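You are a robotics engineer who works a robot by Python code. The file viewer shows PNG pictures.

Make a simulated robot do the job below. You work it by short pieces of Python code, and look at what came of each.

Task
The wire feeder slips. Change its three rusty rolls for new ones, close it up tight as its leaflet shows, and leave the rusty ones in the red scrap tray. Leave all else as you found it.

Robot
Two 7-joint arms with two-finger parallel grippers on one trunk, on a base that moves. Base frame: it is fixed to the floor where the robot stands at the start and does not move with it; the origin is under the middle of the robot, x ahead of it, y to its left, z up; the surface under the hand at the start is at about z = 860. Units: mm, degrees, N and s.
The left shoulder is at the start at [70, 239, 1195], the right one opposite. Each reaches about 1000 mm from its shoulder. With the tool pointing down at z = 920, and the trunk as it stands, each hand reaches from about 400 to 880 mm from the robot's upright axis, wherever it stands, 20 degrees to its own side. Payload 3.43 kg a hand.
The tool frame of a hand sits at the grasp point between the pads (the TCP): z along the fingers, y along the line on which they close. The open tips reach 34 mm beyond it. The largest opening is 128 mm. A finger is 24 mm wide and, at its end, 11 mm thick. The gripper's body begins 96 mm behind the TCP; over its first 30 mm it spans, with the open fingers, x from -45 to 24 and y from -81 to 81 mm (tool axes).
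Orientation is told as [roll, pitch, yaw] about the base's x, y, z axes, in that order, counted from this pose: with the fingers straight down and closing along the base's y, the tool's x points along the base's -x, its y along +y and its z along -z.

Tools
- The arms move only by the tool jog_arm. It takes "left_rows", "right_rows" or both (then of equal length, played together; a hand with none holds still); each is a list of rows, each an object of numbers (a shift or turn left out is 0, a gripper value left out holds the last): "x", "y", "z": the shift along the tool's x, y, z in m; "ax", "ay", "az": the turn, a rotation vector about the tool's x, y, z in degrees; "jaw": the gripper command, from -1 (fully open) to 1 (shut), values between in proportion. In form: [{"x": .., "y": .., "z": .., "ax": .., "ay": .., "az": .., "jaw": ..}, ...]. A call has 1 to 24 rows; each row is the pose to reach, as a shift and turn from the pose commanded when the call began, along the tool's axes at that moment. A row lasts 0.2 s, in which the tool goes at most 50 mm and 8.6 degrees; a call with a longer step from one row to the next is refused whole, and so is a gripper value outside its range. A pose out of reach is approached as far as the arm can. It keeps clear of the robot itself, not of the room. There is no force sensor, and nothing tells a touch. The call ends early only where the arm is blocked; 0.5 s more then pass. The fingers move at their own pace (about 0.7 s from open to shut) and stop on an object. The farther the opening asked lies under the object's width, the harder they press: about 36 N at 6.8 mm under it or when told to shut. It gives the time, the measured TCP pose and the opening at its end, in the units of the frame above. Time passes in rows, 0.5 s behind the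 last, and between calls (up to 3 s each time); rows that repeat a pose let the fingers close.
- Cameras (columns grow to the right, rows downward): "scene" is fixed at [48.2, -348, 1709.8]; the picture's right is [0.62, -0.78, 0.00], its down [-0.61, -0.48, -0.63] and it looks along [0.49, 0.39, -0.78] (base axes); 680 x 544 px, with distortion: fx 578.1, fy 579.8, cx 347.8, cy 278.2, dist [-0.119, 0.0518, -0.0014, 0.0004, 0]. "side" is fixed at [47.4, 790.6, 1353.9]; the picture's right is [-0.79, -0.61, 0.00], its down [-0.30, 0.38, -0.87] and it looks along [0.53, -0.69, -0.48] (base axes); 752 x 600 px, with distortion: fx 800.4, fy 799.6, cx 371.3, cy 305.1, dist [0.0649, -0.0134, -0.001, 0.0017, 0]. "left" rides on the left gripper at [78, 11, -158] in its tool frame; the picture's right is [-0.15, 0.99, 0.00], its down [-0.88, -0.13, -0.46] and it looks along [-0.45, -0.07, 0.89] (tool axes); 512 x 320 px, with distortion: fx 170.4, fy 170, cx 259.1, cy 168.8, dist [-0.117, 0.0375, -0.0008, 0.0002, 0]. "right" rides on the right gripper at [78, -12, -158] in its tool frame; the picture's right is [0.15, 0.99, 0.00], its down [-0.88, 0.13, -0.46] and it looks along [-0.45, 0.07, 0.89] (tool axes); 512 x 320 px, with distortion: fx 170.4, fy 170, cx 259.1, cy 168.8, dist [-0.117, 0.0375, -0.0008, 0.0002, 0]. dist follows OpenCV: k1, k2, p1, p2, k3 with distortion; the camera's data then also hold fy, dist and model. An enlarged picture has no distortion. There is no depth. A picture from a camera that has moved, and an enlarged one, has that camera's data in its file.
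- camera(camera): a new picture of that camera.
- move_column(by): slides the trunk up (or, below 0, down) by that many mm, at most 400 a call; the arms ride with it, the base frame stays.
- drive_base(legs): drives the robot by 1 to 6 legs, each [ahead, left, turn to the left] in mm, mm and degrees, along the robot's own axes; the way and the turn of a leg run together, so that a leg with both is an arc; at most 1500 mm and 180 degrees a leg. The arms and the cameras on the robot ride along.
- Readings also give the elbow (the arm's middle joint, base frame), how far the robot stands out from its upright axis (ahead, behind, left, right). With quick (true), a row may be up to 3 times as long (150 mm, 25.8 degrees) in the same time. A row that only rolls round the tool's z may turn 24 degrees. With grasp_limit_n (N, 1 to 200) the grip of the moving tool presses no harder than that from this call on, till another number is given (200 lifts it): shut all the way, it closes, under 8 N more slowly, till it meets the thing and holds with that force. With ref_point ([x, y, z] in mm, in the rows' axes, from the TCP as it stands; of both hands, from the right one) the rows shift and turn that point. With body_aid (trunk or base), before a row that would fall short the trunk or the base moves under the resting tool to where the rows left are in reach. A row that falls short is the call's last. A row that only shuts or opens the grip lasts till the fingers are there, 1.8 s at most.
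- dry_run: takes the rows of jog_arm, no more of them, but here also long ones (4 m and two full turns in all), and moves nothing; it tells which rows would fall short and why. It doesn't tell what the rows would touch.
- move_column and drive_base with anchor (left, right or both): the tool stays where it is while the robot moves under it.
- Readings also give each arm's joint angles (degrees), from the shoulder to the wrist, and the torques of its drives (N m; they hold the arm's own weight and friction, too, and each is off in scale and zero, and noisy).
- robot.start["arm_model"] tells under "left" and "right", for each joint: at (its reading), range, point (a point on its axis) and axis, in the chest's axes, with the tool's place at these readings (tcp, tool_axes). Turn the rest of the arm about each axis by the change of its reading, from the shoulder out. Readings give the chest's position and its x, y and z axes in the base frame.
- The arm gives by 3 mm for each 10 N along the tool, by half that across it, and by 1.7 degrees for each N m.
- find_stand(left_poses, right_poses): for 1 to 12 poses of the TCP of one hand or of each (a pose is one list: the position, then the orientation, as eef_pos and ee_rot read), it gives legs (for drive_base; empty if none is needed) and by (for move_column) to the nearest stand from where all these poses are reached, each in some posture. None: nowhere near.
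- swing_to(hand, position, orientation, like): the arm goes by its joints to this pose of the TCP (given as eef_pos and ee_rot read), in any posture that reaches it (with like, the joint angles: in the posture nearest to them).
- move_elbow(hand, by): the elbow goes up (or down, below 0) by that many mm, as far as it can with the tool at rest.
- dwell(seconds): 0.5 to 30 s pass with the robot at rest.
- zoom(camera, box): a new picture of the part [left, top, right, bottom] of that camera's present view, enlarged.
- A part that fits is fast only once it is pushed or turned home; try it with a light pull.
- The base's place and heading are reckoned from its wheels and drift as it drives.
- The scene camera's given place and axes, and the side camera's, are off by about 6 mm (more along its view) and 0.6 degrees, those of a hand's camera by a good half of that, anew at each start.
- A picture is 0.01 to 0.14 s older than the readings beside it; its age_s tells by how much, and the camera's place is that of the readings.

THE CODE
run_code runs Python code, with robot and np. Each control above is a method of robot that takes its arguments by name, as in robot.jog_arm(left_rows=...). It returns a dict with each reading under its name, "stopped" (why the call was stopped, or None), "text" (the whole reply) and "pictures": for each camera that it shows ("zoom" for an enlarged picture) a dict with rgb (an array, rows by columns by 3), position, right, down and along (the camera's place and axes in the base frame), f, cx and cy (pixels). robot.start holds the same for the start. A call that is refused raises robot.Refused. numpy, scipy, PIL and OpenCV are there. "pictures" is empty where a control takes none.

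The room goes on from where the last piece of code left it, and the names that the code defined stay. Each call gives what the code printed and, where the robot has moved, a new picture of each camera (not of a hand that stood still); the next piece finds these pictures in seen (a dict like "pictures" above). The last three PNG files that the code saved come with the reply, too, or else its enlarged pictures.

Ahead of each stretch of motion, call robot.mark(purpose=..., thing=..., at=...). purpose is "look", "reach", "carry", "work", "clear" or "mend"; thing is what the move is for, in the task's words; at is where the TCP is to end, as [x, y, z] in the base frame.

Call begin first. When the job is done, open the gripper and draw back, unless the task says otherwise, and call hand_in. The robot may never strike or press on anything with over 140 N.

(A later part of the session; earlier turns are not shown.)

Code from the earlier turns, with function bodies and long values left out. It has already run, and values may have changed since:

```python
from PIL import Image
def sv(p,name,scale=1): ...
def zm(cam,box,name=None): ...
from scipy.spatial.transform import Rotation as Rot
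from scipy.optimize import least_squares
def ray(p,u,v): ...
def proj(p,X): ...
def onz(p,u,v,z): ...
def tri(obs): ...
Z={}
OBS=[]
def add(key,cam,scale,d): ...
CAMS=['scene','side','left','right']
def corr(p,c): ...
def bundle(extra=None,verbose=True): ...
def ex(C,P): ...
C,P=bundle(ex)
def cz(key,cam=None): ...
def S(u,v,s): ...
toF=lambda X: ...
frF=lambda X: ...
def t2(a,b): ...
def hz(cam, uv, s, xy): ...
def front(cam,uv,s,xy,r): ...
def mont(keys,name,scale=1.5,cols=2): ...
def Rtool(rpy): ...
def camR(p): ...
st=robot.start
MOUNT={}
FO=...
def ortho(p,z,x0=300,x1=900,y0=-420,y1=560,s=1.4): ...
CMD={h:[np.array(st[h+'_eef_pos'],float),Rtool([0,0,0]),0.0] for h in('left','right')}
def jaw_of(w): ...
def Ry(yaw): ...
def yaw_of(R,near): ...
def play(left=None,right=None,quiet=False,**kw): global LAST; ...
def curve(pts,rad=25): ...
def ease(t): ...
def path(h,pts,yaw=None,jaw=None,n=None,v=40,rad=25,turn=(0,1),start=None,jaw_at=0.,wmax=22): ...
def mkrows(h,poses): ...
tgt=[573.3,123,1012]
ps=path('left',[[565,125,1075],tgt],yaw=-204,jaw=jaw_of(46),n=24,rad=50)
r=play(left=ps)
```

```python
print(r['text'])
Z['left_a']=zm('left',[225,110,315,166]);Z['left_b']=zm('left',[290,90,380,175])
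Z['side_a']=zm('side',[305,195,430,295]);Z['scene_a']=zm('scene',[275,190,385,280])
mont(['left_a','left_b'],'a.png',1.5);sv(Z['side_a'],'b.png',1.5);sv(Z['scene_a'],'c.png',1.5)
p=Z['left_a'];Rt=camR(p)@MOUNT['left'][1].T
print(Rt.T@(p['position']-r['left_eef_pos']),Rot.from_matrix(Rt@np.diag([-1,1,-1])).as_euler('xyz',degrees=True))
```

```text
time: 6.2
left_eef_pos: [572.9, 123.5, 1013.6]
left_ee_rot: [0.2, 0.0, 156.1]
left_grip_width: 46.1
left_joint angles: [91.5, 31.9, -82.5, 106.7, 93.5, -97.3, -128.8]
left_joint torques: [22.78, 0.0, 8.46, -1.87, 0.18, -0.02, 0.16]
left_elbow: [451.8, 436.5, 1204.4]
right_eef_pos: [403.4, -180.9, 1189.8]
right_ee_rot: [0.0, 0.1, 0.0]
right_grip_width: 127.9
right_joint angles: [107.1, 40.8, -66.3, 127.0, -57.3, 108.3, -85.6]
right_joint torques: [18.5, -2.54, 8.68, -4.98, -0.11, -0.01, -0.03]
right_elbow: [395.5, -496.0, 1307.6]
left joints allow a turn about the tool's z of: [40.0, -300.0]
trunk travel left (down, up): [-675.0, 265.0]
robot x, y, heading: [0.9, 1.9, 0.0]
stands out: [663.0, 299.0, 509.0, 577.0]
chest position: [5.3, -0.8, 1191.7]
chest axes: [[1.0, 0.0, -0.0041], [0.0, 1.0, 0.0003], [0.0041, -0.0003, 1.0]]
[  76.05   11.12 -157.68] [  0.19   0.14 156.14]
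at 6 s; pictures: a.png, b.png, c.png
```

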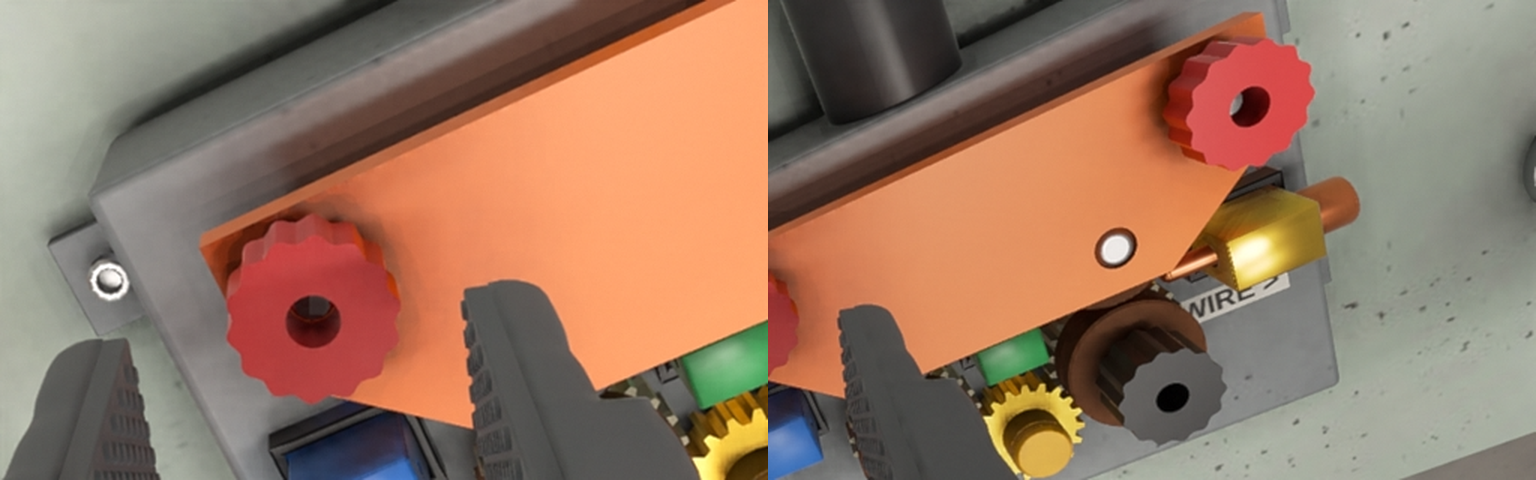

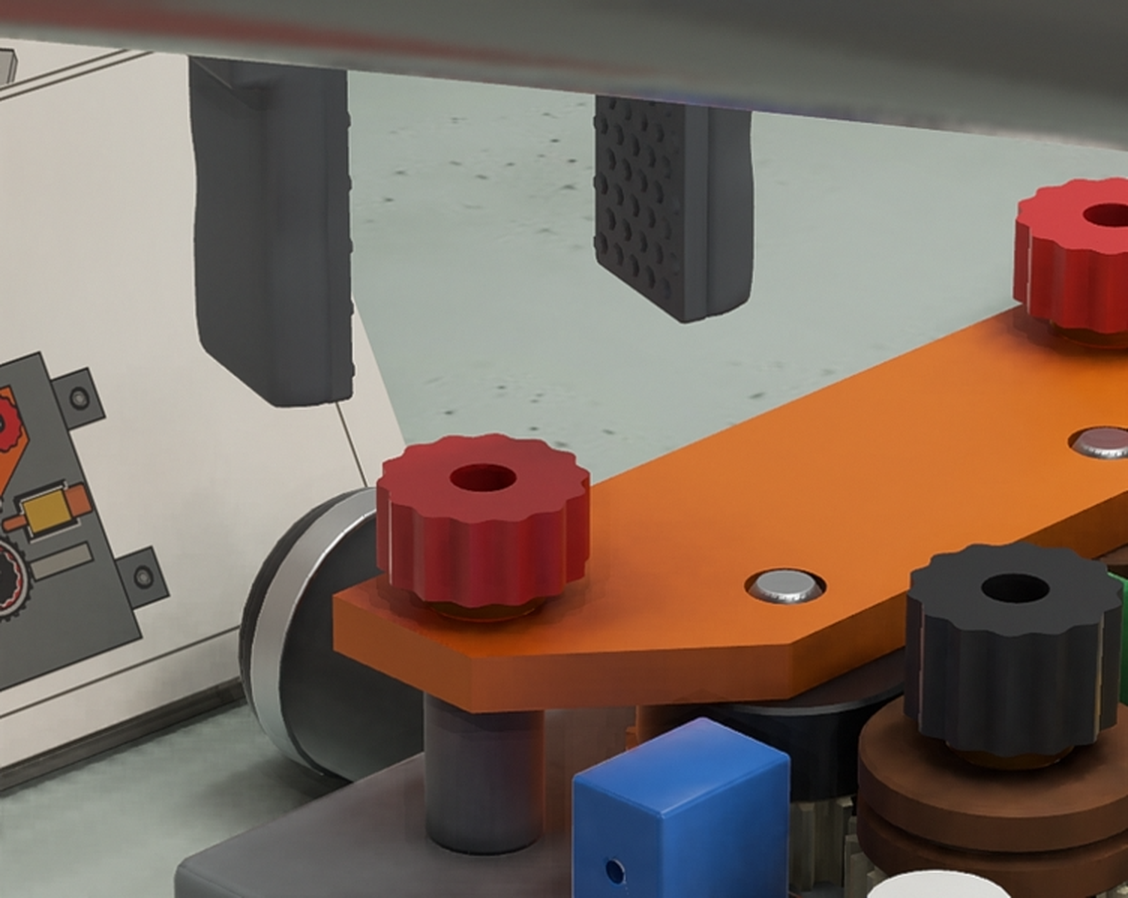

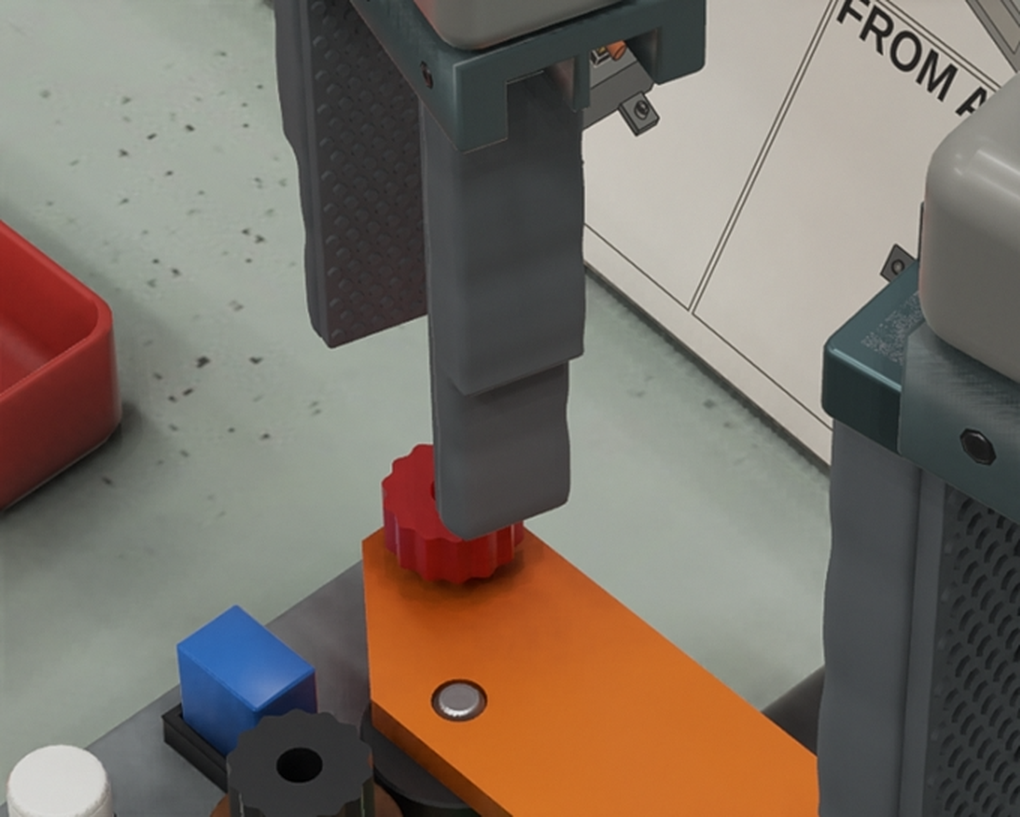

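```python
NOM={'left':(np.array([78,11.4,-158.]),MOUNT['left'][1]),'right':(np.array([78,-11.6,-158.]),MOUNT['right'][1])}
POSE={}   # id -> dict(h,p,R,w,cmd)
PIC={}    # key -> pose id (hand cameras)
def newpose(pid,h,r,pic):
    Rt=camR(pic)@NOM[h][1].T;pc=pic['position']-Rt@NOM[h][0]
    Rr=Rtool(r[h+'_ee_rot']);Rm=Rot.from_matrix([Rt,Rr]).mean().as_matrix()
    POSE[pid]=dict(h=h,p=(pc+np.array(r[h+'_eef_pos']))/2,pc=pc,pr=np.array(r[h+'_eef_pos']),R=Rm,w=r[h+'_grip_width'],cmd=CMD[h][0].copy(),Rc=CMD[h][1].copy())
newpose('L0','left',st,Z['left0']);POSE['L0']['cmd']=np.array(st['left_eef_pos']);POSE['L0']['Rc']=Ry(0)
newpose('R0','right',st,Z['right0']);newpose('L1','left',r,Z['left_a'])
for k in('left0','left1','left_f1','left_f2'): PIC[k]='L0'
for k in('right0','right1','right_f1','right_f2'): PIC[k]='R0'
PIC['left_a']=PIC['left_b']='L1'
add('left_a','left',1.5,dict(redL=(314,321)))
add('left_b','left',1.5,dict(redR=(482,106),pinR=(348,248),blkR=(405,397),yel=(278,451)))
TOBS=[] # key,cam,poseid,(sx,sy),u,v
def addt(key,cam,pid,scale,l):
    for (sx,sy),uv in l: TOBS.append((key,cam,pid,(sx,sy),*S(*uv,scale)))
for h,pid in(('left','L0'),('right','R0')):
    for k,uv,(x,sy) in FO[h]: addt(k,h,pid,1.5,[((np.sign(x),sy),uv)])
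addt('scene_f','scene','L0',1.5,[((1,1),(249,498)),((-1,1),(324,446)),((1,-1),(643,748))])
addt('scene0','scene','R0',1.8,[((1,1),(1018,769))])
addt('left_a','left','L1',1.5,[((1,-1),(126,338)),((1,1),(465,288))])
addt('side_a','side','L1',1.5,[((-1,1),(685,323)),((1,1),(597,262)),((-1,-1),(352,399))])
addt('scene_a','scene','L1',1.5,[((-1,-1),(331,348))])
def handcam(pic,h,tp,tR,c):
    t,R=NOM[h];q=dict(pic);q['position']=tp+tR@(t+R@c[:3])
    q['right'],q['down'],q['along']=(tR@R@Rot.from_rotvec(np.radians(c[3:6])).as_matrix()).T
    return q
def bundle2(extra=ex,verbose=True):
    global C,P,TP,FG
    names=sorted({o[2] for o in OBS if sum(1 for k in OBS if k[2]==o[2])>1})
    obs=[o for o in OBS if o[2] in names];pids=list(POSE)
    X0=np.array([P[n] if n in P else tri([(Z[o[0]],o[3],o[4]) for o in obs if o[2]==n])[0] for n in names])
    n0=27+6*len(pids)
    def unpack(x):
        T={}
        for i,k in enumerate(pids):
            d=x[27+6*i:33+6*i];T[k]=(POSE[k]['p']+d[:3],Rot.from_rotvec(np.radians(d[3:])).as_matrix()@POSE[k]['R'])
        return {c:x[6*i:6*i+6] for i,c in enumerate(CAMS)},dict(zip(names,x[n0:].reshape(-1,3))),T,x[24:27]
    def f(x):
        C,P,T,g=unpack(x);r=[];cache={}
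        def cam(k,c):
            if k not in cache: cache[k]=handcam(Z[k],c,*T[PIC[k]],C[c]) if k in PIC else corr(Z[k],C[c])
            return cache[k]
        def res(q,X,u,v,s): return list((proj(q,X)-[u,v])*np.linalg.norm(X-q['position'])/q['f']/s)
        for k,c,n,u,v in obs: r+=res(cam(k,c),P[n],u,v,.2)
        for k,c,pid,(sx,sy),u,v in TOBS:
            X=T[pid][0]+T[pid][1]@np.array([sx*(12+g[0]),sy*(POSE[pid]['w']/2+1+g[1]),34+g[2]])
            r+=res(cam(k,c),X,u,v,.3)
        for c in CAMS:
            s=1 if c in('scene','side') else .55
            r+=list(C[c][:3]/(4*s))+list(C[c][3:]/(.4*s))
        r+=list(g/.5)
        for i in range(len(pids)): r+=list(x[27+6*i:30+6*i]/.8)+list(x[30+6*i:33+6*i]/.15)
        if extra: r+=list(extra(C,P))
        return np.array(r)
    s=least_squares(f,np.r_[np.zeros(n0),X0.ravel()],loss='soft_l1',f_scale=2)
    C,Pn,TP,FG=unpack(s.x);P.update(Pn)
    if verbose:
        print('rms',np.sqrt(np.mean(s.fun**2)),'max',np.abs(s.fun).max(),np.abs(s.fun).argmax()//2,'finger',FG)
        for c in C: print(c,C[c])
        for n in Pn: print(n,P[n])
        for k in TP: print(k,TP[k][0],'-cmd',TP[k][0]-POSE[k]['cmd'],'-read',TP[k][0]-POSE[k]['pr'],'-cam',TP[k][0]-POSE[k]['pc'],'rot',np.degrees(Rot.from_matrix(TP[k][1]@POSE[k]['Rc'].T).as_rotvec()),'tip-cmdtip',TP[k][0]+TP[k][1][:,2]*34-POSE[k]['cmd']-POSE[k]['Rc'][:,2]*34)
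bundle2()
```

```text
rms 0.7128791796175583 max 3.175239528104059 28 finger [-0.27 -0.16 -0.09]
scene [-0.09 -1.46  5.34  0.77  0.06 -0.68]
side [ 4.72  0.67  0.71 -0.03  0.1  -0.08]
left [-2.85 -1.67  2.69 -0.05  0.08  0.21]
right [-1.81  0.31 -2.46 -0.09 -0.12  0.1 ]
blkL [503.84 100.2  953.62]
blkR [495.35  36.87 953.62]
fuse [483.4  145.18 933.33]
hl [ 629.42 -215.23  885.42]
hs [ 635.9  -165.55  885.47]
n1 [ 445.48 -131.16  873.47]
n2 [ 394.12 -285.35  873.51]
n3 [ 794.04 -247.21  873.21]
pinL [543.36  95.13 940.11]
pinR [535.15  31.74 940.14]
redL [573.12 121.49 956.98]
redR [557.22  -1.53 956.98]
yel [483.85  70.5  931.21]
L0 [ 410.63  162.98 1181.11] -cmd [-0.17  0.78  1.21] -read [-0.17  0.78  1.21] -cam [ 1.11  0.06 -0.57] rot [-0.09  0.11  0.1 ] tip-cmdtip [-0.23  0.73  1.21]
R0 [ 402.94 -181.15 1189.69] -cmd [-0.56 -0.45  0.09] -read [-0.56 -0.45  0.09] -cam [-0.58 -0.55 -0.08] rot [-0.02  0.07 -0.03] tip-cmdtip [-0.6  -0.47  0.09]
L1 [ 572.15  124.11 1013.26] -cmd [-1.15  1.11  1.26] -read [-0.75  0.61 -0.34] -cam [ 0.93 -0.44 -0.01] rot [-0.14  0.09  0.01] tip-cmdtip [-1.2   1.02  1.26]
at 6 s; pictures: none, as the robot has not moved
```

```python
OFF={'left':np.array([-1.0,1.0,1.25]),'right':np.array([-.6,-.45,.1])}
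def tcp(h,xy,ztip): return np.array([xy[0],xy[1],ztip+34.])-OFF[h]
def hold(h,j,n=1): return [(CMD[h][0],CMD[h][1],j)]*n
def then(ps,j,n=1): return ps+[(ps[-1][0],ps[-1][1],j)]*n
g=tcp('left',P['redL'],945)
robot.mark(purpose='reach',thing='left red knob',at=g.tolist())
r=play(left=then(path('left',[g+[0,0,16],g],n=5,rad=8),1))
def look(tag,sidebox=None,scenebox=None,hand=None,handbox=[215,105,305,175],name='a.png',scale=1.0):
    ks=[]
    if sidebox: Z['side_'+tag]=zm('side',sidebox);ks.append('side_'+tag)
    if scenebox: Z['scene_'+tag]=zm('scene',scenebox);ks.append('scene_'+tag)
    if hand: Z[hand+'_'+tag]=zm(hand,handbox);ks.append(hand+'_'+tag)
    print(mont(ks,name,scale))
look('g1',[305,200,430,300],[275,190,385,280],'left')
```

```text
left t 8.5 cmd [574.12 120.49 977.75] -204.0 read [573.5 121.6 979.7] [  0.2   0.  156.1] w 25.3 
   q [  89.4   31.8  -84.8  106.9   90.9  -94.6 -128.8] tq [22.4  -1.03  9.03 -1.57  0.22  0.65  0.15]
(752, 599)
at 9 s; pictures: scene, left, side, a.png
```

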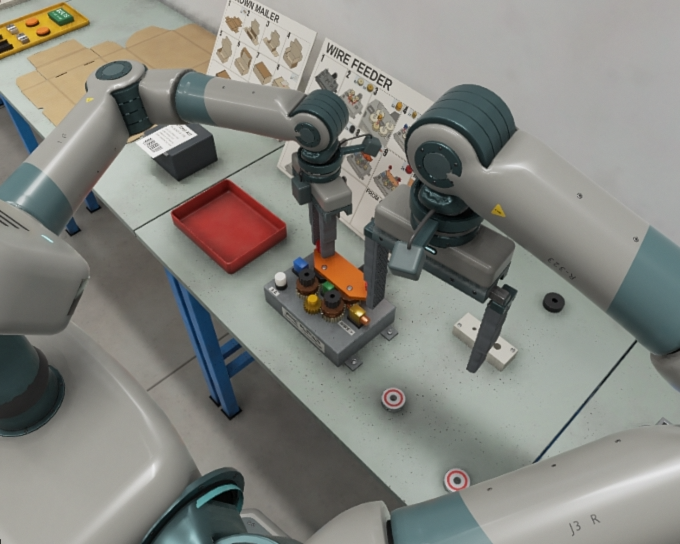

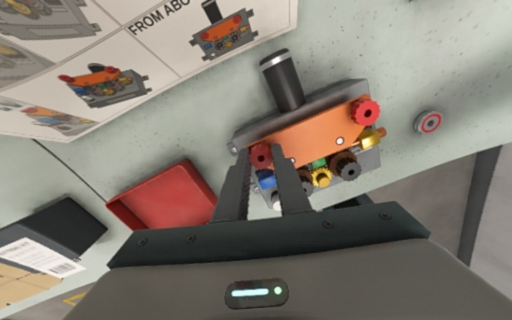

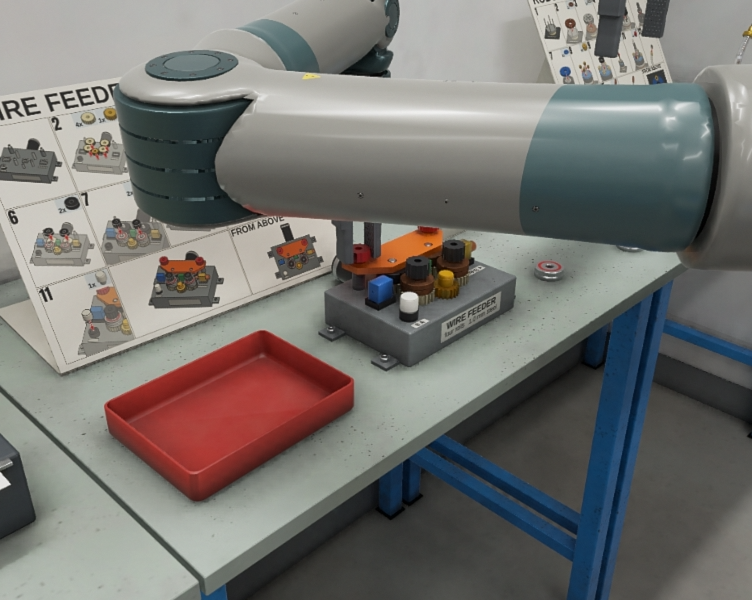

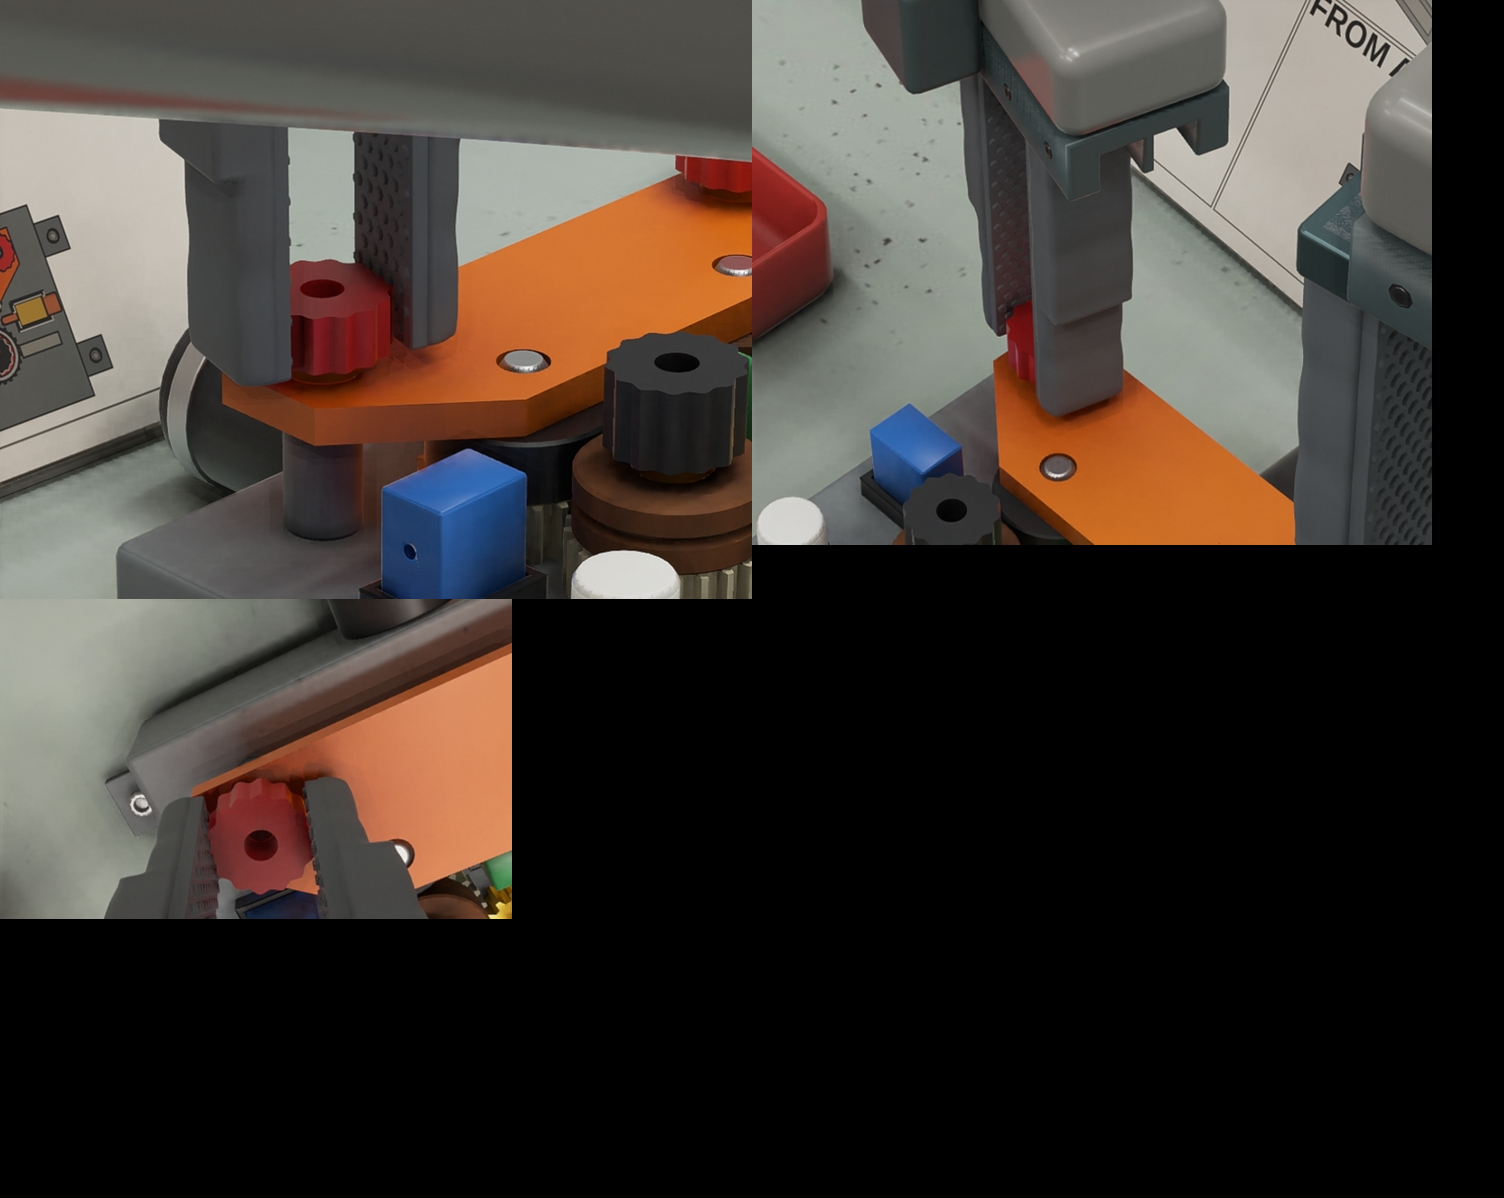

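```python
def twist(h,steps,dz=None,jaw=None):
    p=CMD[h][0].copy();y=CMD[h][2];out=[]
    for i,s in enumerate(steps):
        y+=s
        if dz is not None: p=p+[0,0,dz[i]]
        out.append((p,Ry(y),jaw))
    return out
robot.mark(purpose='work',thing='unscrew left red knob',at=CMD['left'][0].tolist())
r=play(left=twist('left',[8,16,22,22,22]))
look('g2',[305,200,430,300],None,'left')
print(Z['left_g1']['position'],Z['left_g2']['position'])
```

```text
left t 10.5 cmd [574.12 120.49 977.75] -114.0 read [573.8 120.6 979.7] [   0.     0.2 -114. ] w 25.3 
   q [ 89.2  31.7 -84.5 107.2  90.5 -95.  -38.5] tq [21.97  0.13  8.27 -0.94  0.48 -0.32  0.17]
(752, 599)
[ 638.9   80.5 1139. ] [ 615.4  187.7 1137.9]
at 10 s; pictures: scene, left, side, a.png
```

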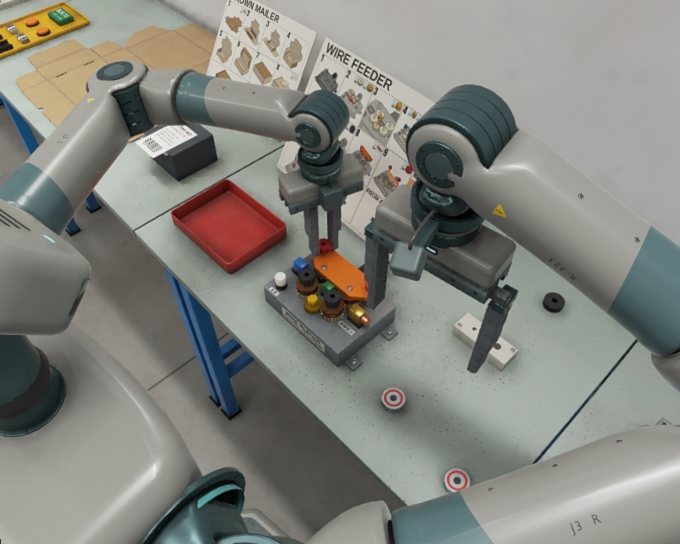

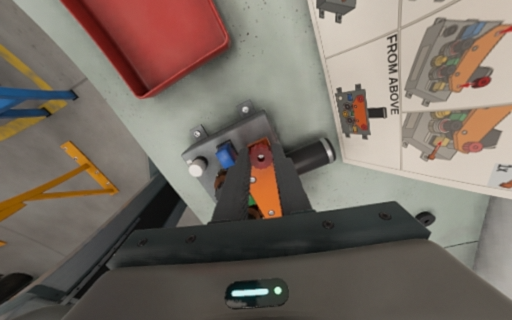

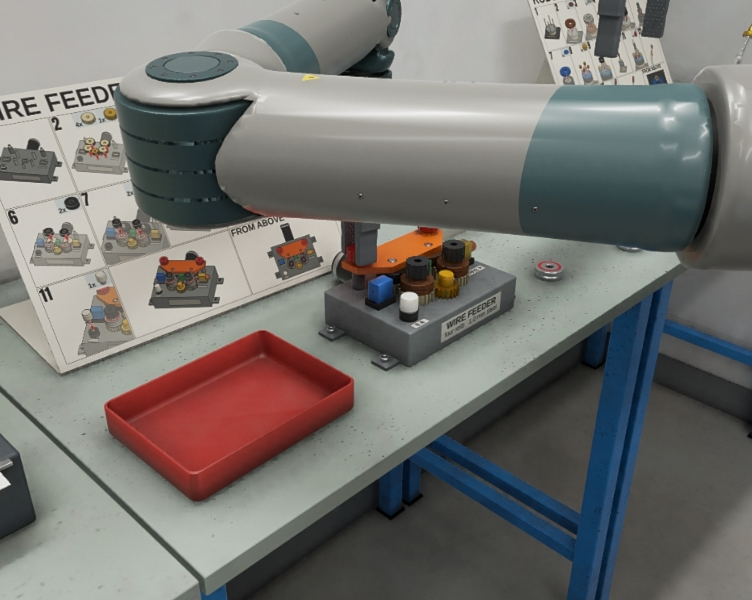

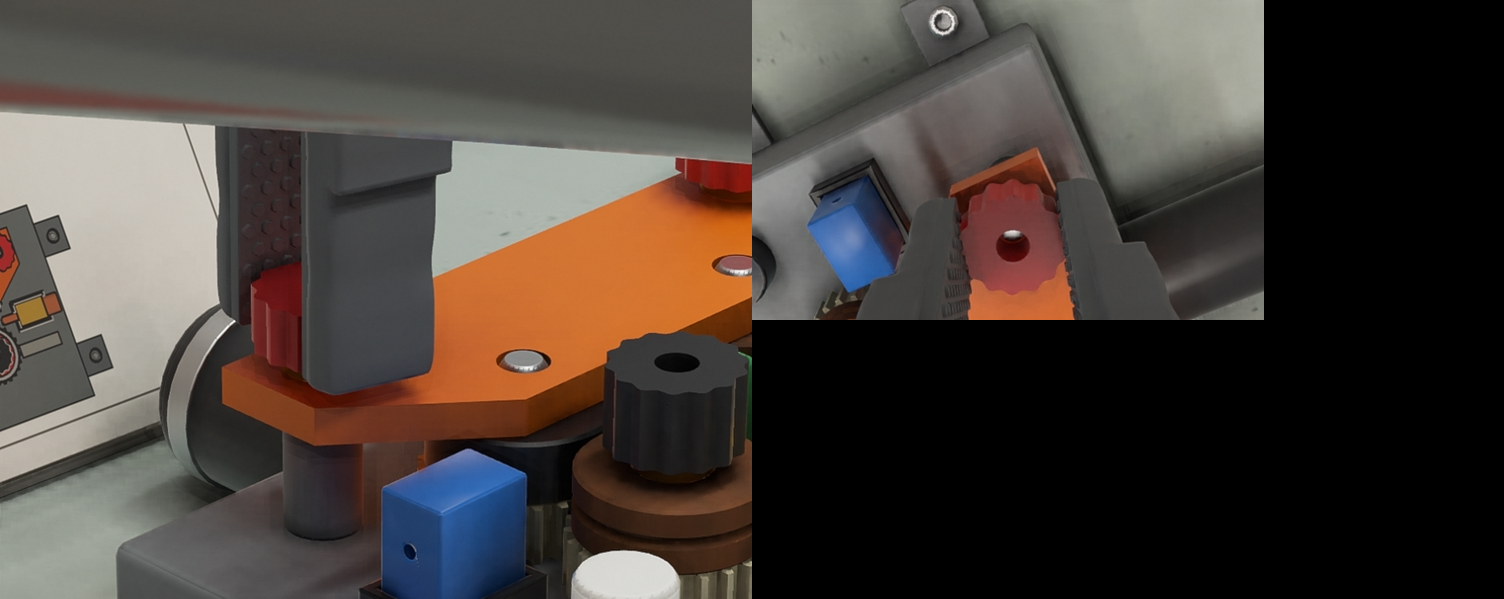

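```python
def crop(k,box,s): 
    im=Image.fromarray(Z[k]['rgb']).crop(box);return {'rgb':np.array(im.resize((im.width*s,im.height*s),Image.BICUBIC))}
mont([crop('left_g1',(190,165,335,310),5),crop('left_g2',(190,165,335,310),5)],'a.png',1)
```

```text
at 10 s; pictures: a.png
```

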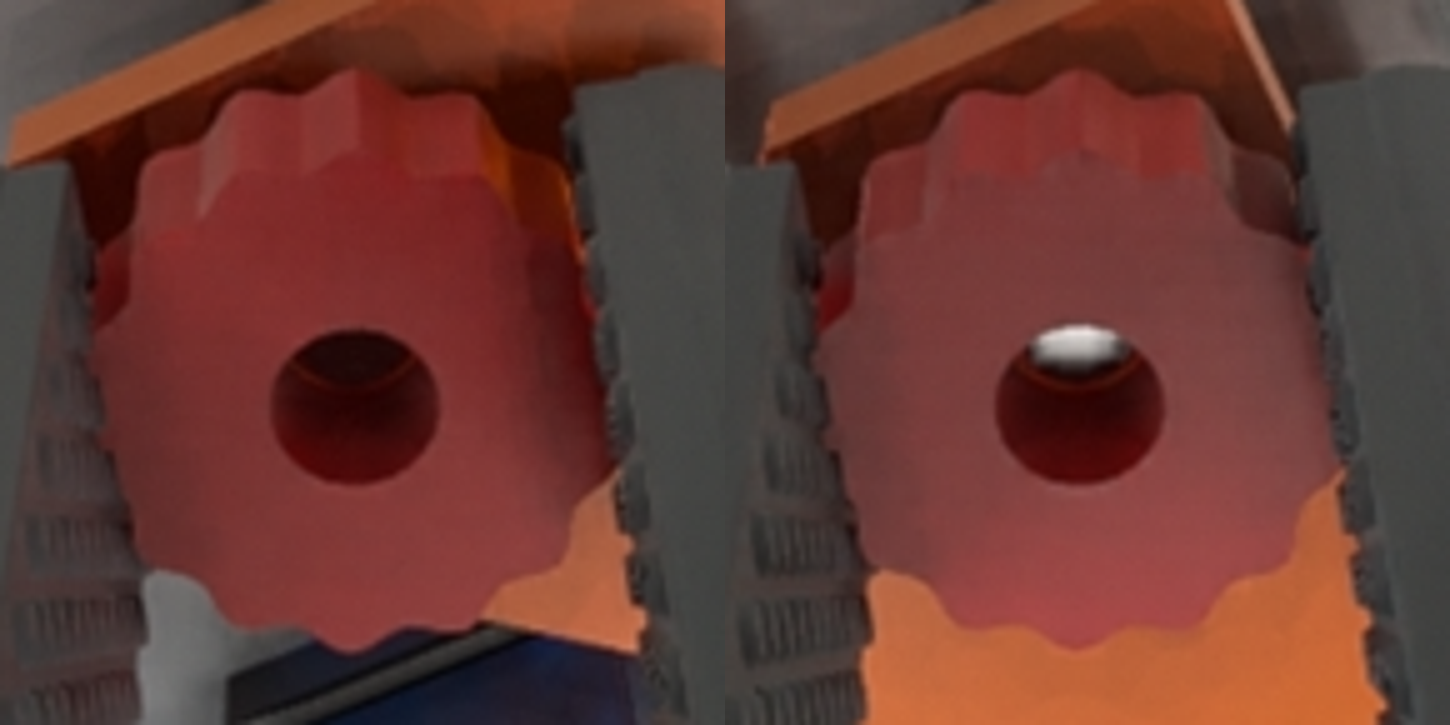

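```python
r=play(left=twist('left',[8]+[23.5]*8+[6],dz=[1.5]+[0]*9))
look('g3',[305,200,430,300],[275,190,385,280],'left')
print(Z['left_g3']['position'],r["left joints allow a turn about the tool's z of"])
```

```text
left t 13.0 cmd [574.12 120.49 979.25] 88.0 read [573.7 120.5 980.1] [ 0.3  0.  87.8] w 25.3 
   q [ 91.   31.8 -86.6 106.7  91.9 -93.5 162.9] tq [23.24  0.    9.77 -1.65  0.25  0.09  0.27]
(752, 599)
[ 559.4   44.4 1139.2] [330.0, -10.0]
at 13 s; pictures: scene, left, side, a.png
```

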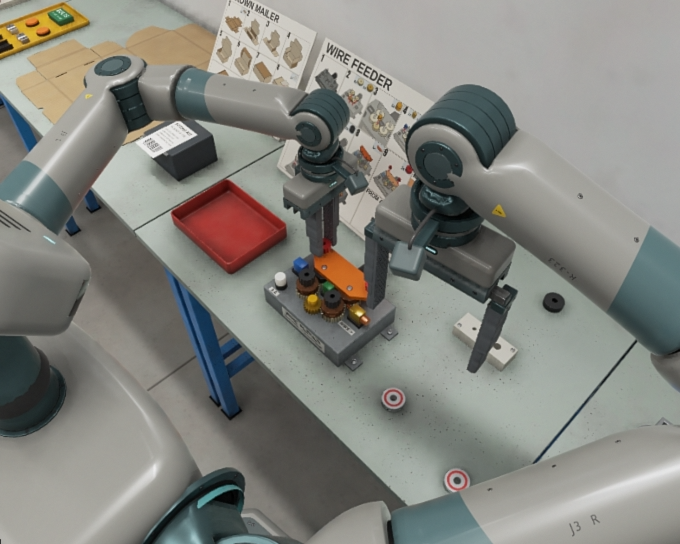

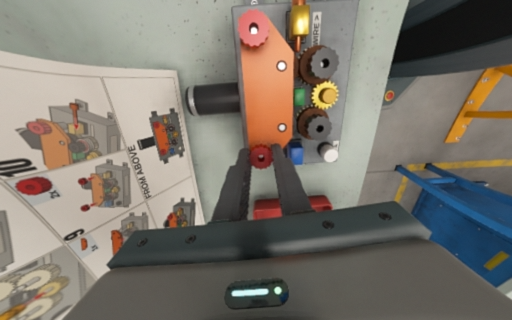

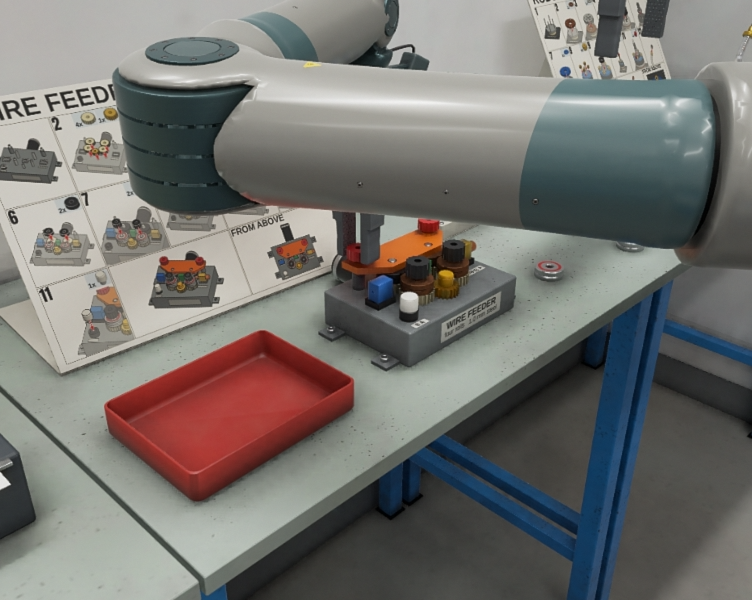

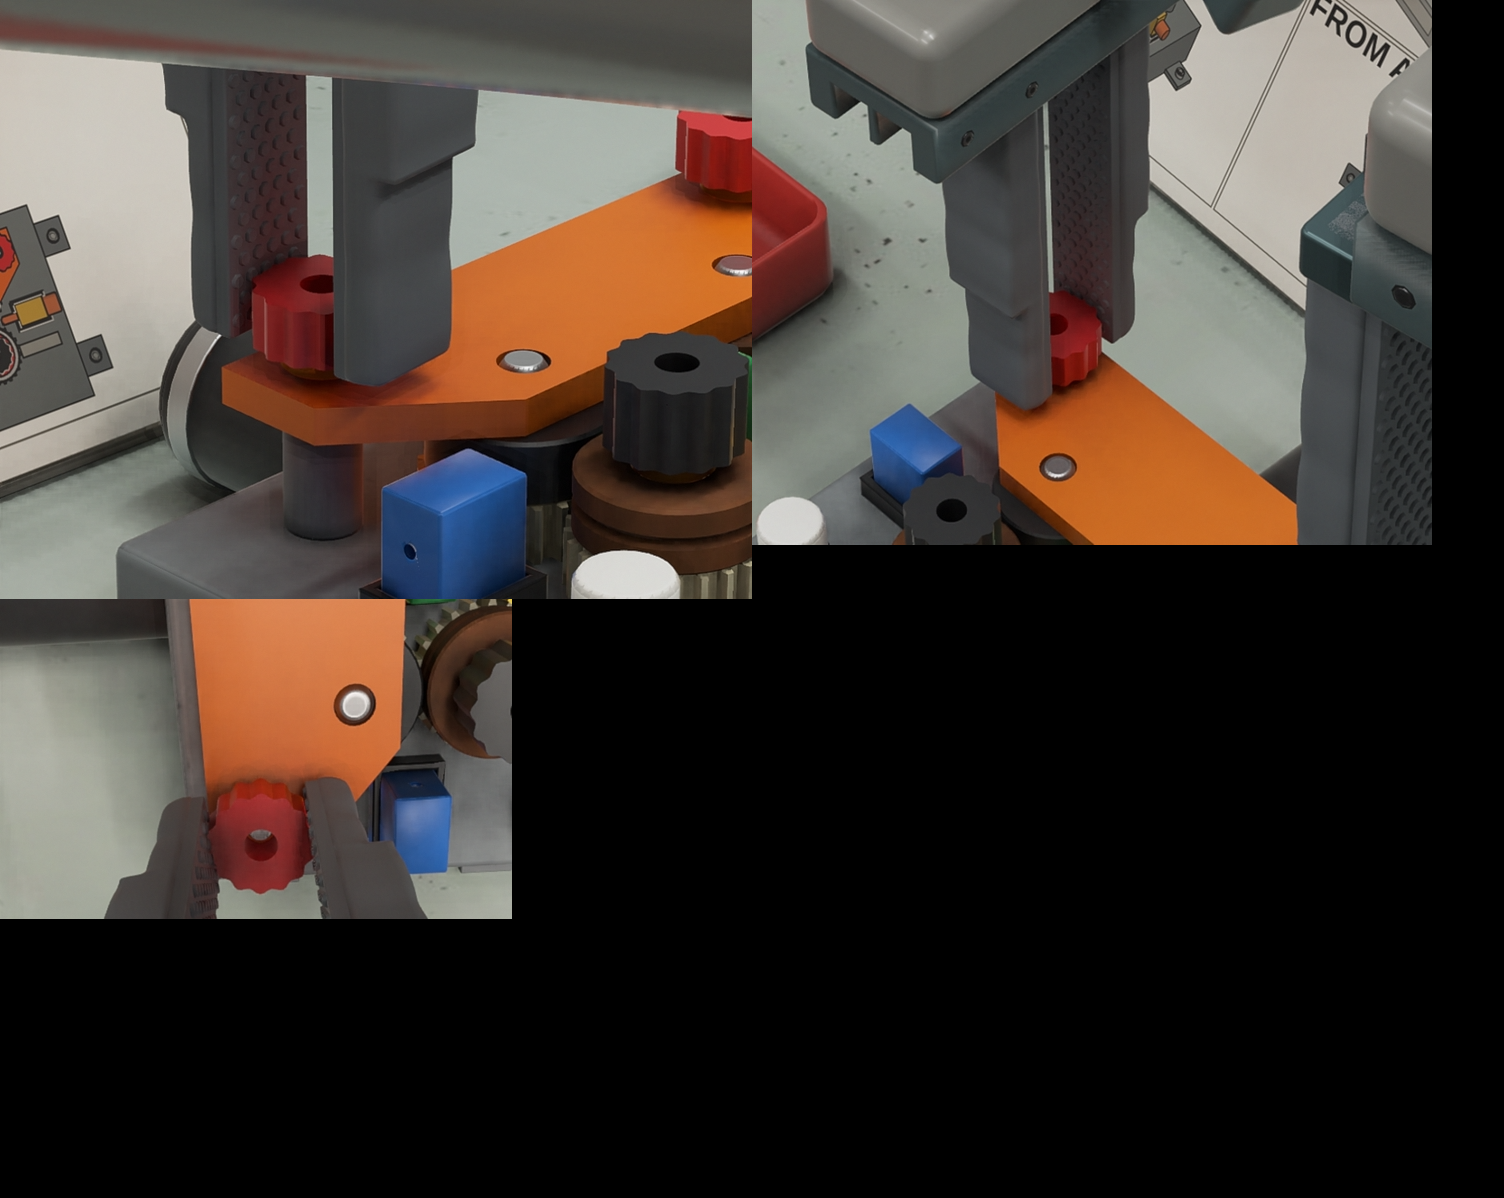

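```python
r=play(left=twist('left',[0,0],dz=[1.5,1.5]))
look('g4',[305,200,430,300],None,'left')
print(Z['left_g4']['position'])
```

```text
left t 13.7 cmd [574.12 120.49 982.25] 88.0 read [573.7 120.5 980.1] [ 0.3  0.  87.8] w 25.3 
   q [ 91.   31.8 -86.6 106.8  92.  -93.5 163. ] tq [27.07 -1.17 11.86 -2.08  0.2   0.15  0.14]
(752, 599)
[ 559.5   44.3 1139.2]
at 14 s; pictures: scene, side, a.png
```

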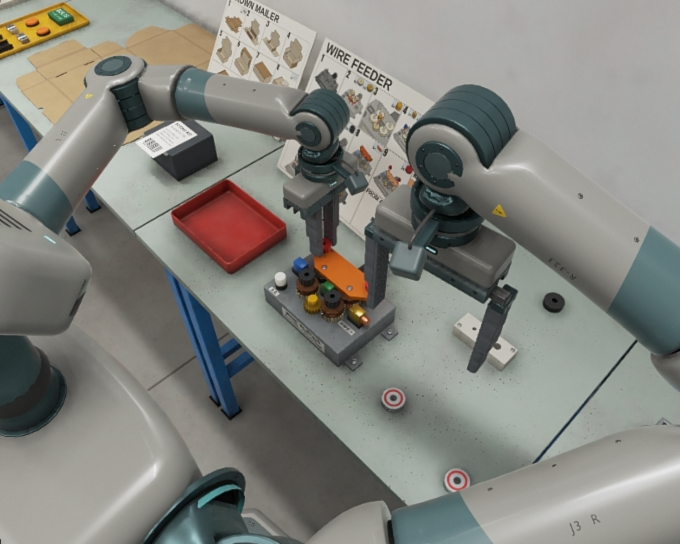

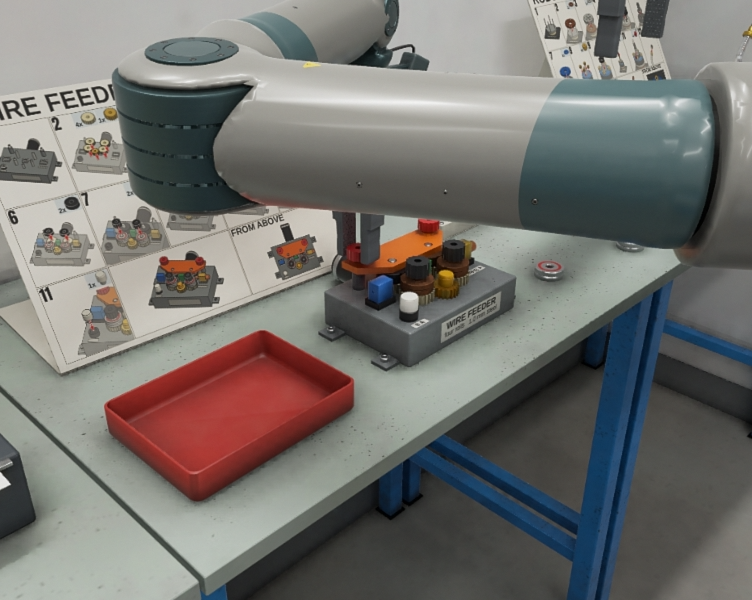

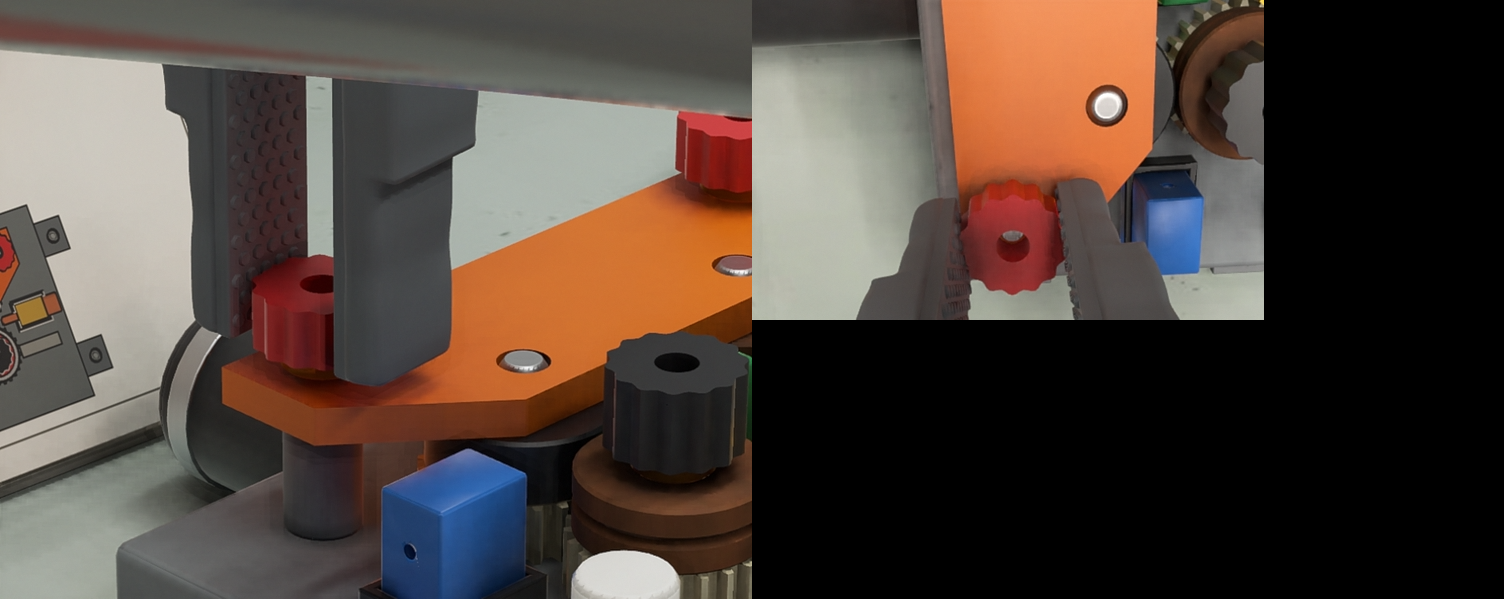

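```python
def rewind(h,yaw,z=None,w=36):
    p=CMD[h][0].copy();y0=CMD[h][2];out=[]
    if z is not None and abs(z-p[2])>.05:
        p[2]=z;out.append((p,Ry(y0),None))
    out.append((p,Ry(y0),jaw_of(w)))
    n=int(np.ceil(abs(yaw-y0)/23.8))
    out+=[(p,Ry(y0+(yaw-y0)*(i+1)/n),None) for i in range(n)]
    out.append((p,Ry(yaw),None))
    out.append((p,Ry(yaw),1))
    return out
def stroke(h,yaw,dz):
    y0=CMD[h][2];s=np.sign(yaw-y0);rest=abs(yaw-y0)-8;n=int(np.ceil(rest/23.8))
    return twist(h,[8*s]+[s*rest/n]*n,dz=[dz]+[0]*n)
r=play(left=rewind('left',-234,z=978.8))
r=play(left=stroke('left',88,4.0))
look('g5',[305,200,430,300],None,'left')
```

```text
left t 18.1 cmd [574.12 120.49 978.8 ] -234.0 read [573.8 119.7 980.9] [ -0.2  -0.2 125.9] w 24.1 
   q [  89.2   31.4  -84.3  107.    90.4  -95.5 -158.6] tq [22.02 -1.04  8.01 -0.75  0.81  0.04  0.13]
left t 21.8 cmd [574.12 120.49 982.8 ] 88.0 read [573.1 120.  982.1] [ 0.1  0.1 87.9] w 24.1 
   q [ 90.9  31.8 -86.9 106.9  91.7 -93.  163. ] tq [25.18  0.01 10.79 -1.72  0.21  0.04  0.18]
(752, 599)
at 22 s; pictures: scene, side, a.png
```

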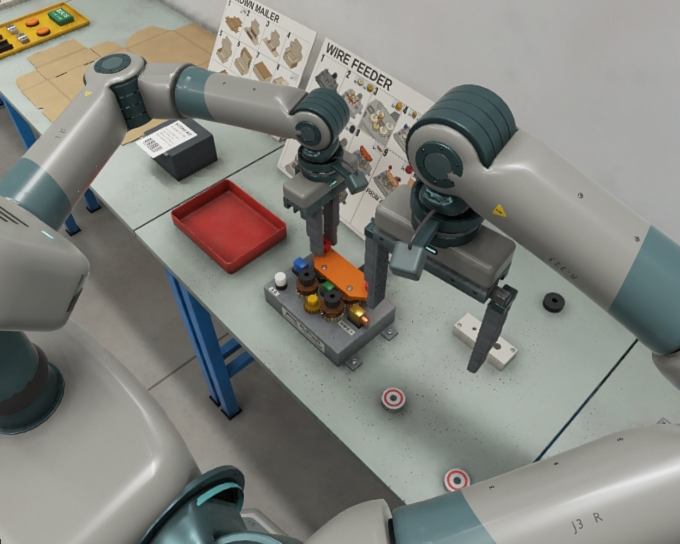

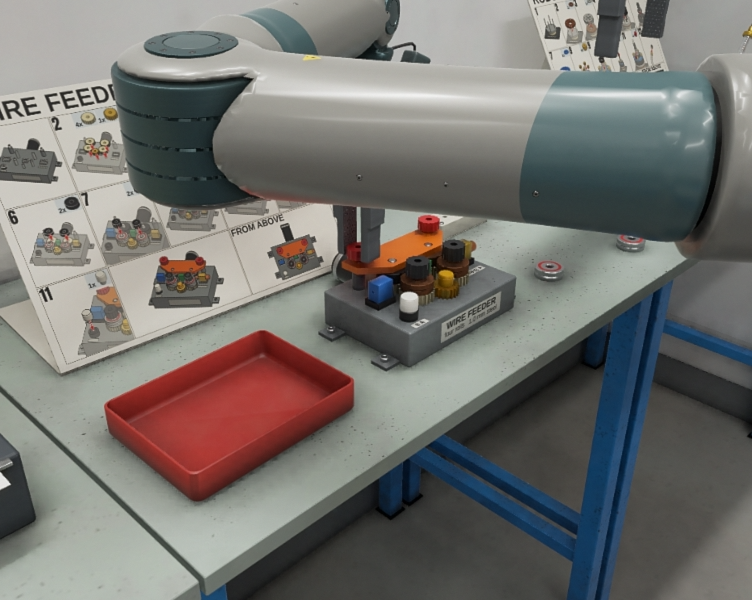

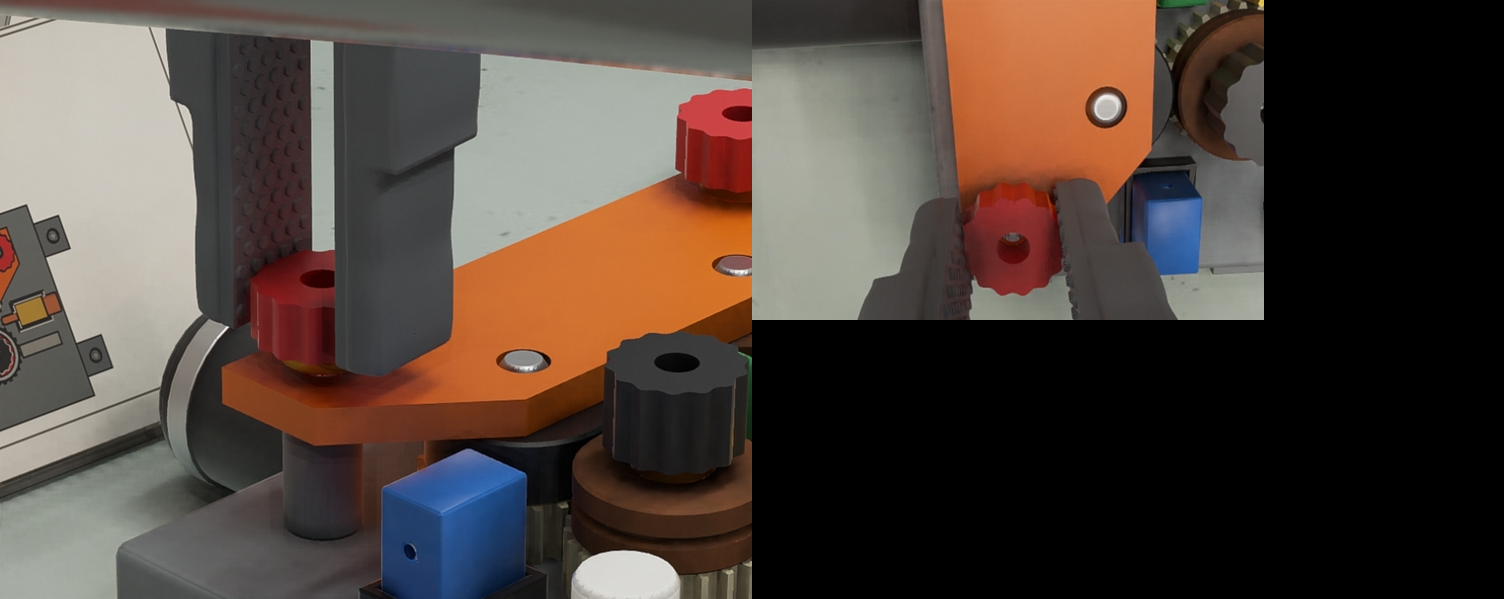

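```python
r=play(left=rewind('left',-234,z=979.4))
r=play(left=stroke('left',88,4.5))
look('g6',[305,200,430,300],None,'left')
```

```text
left t 26.3 cmd [574.12 120.49 979.4 ] -234.0 read [574.3 121.4 980.5] [  0.    0.1 126.1] w 25.3 
   q [  89.3   31.8  -84.8  107.    90.6  -94.6 -158.7] tq [21.74 -0.76  8.34 -1.23  0.34  0.07  0.15]
left t 30.0 cmd [574.12 120.49 983.9 ] 88.0 read [573.5 121.9 982.4] [ 0.1  0.  87.9] w 25.2 
   q [ 92.1  31.8 -88.5 107.1  92.3 -91.9 163.2] tq [28.48 -1.01 12.55 -1.08  0.74  0.11  0.17]
(752, 599)
at 30 s; pictures: scene, side, a.png
```

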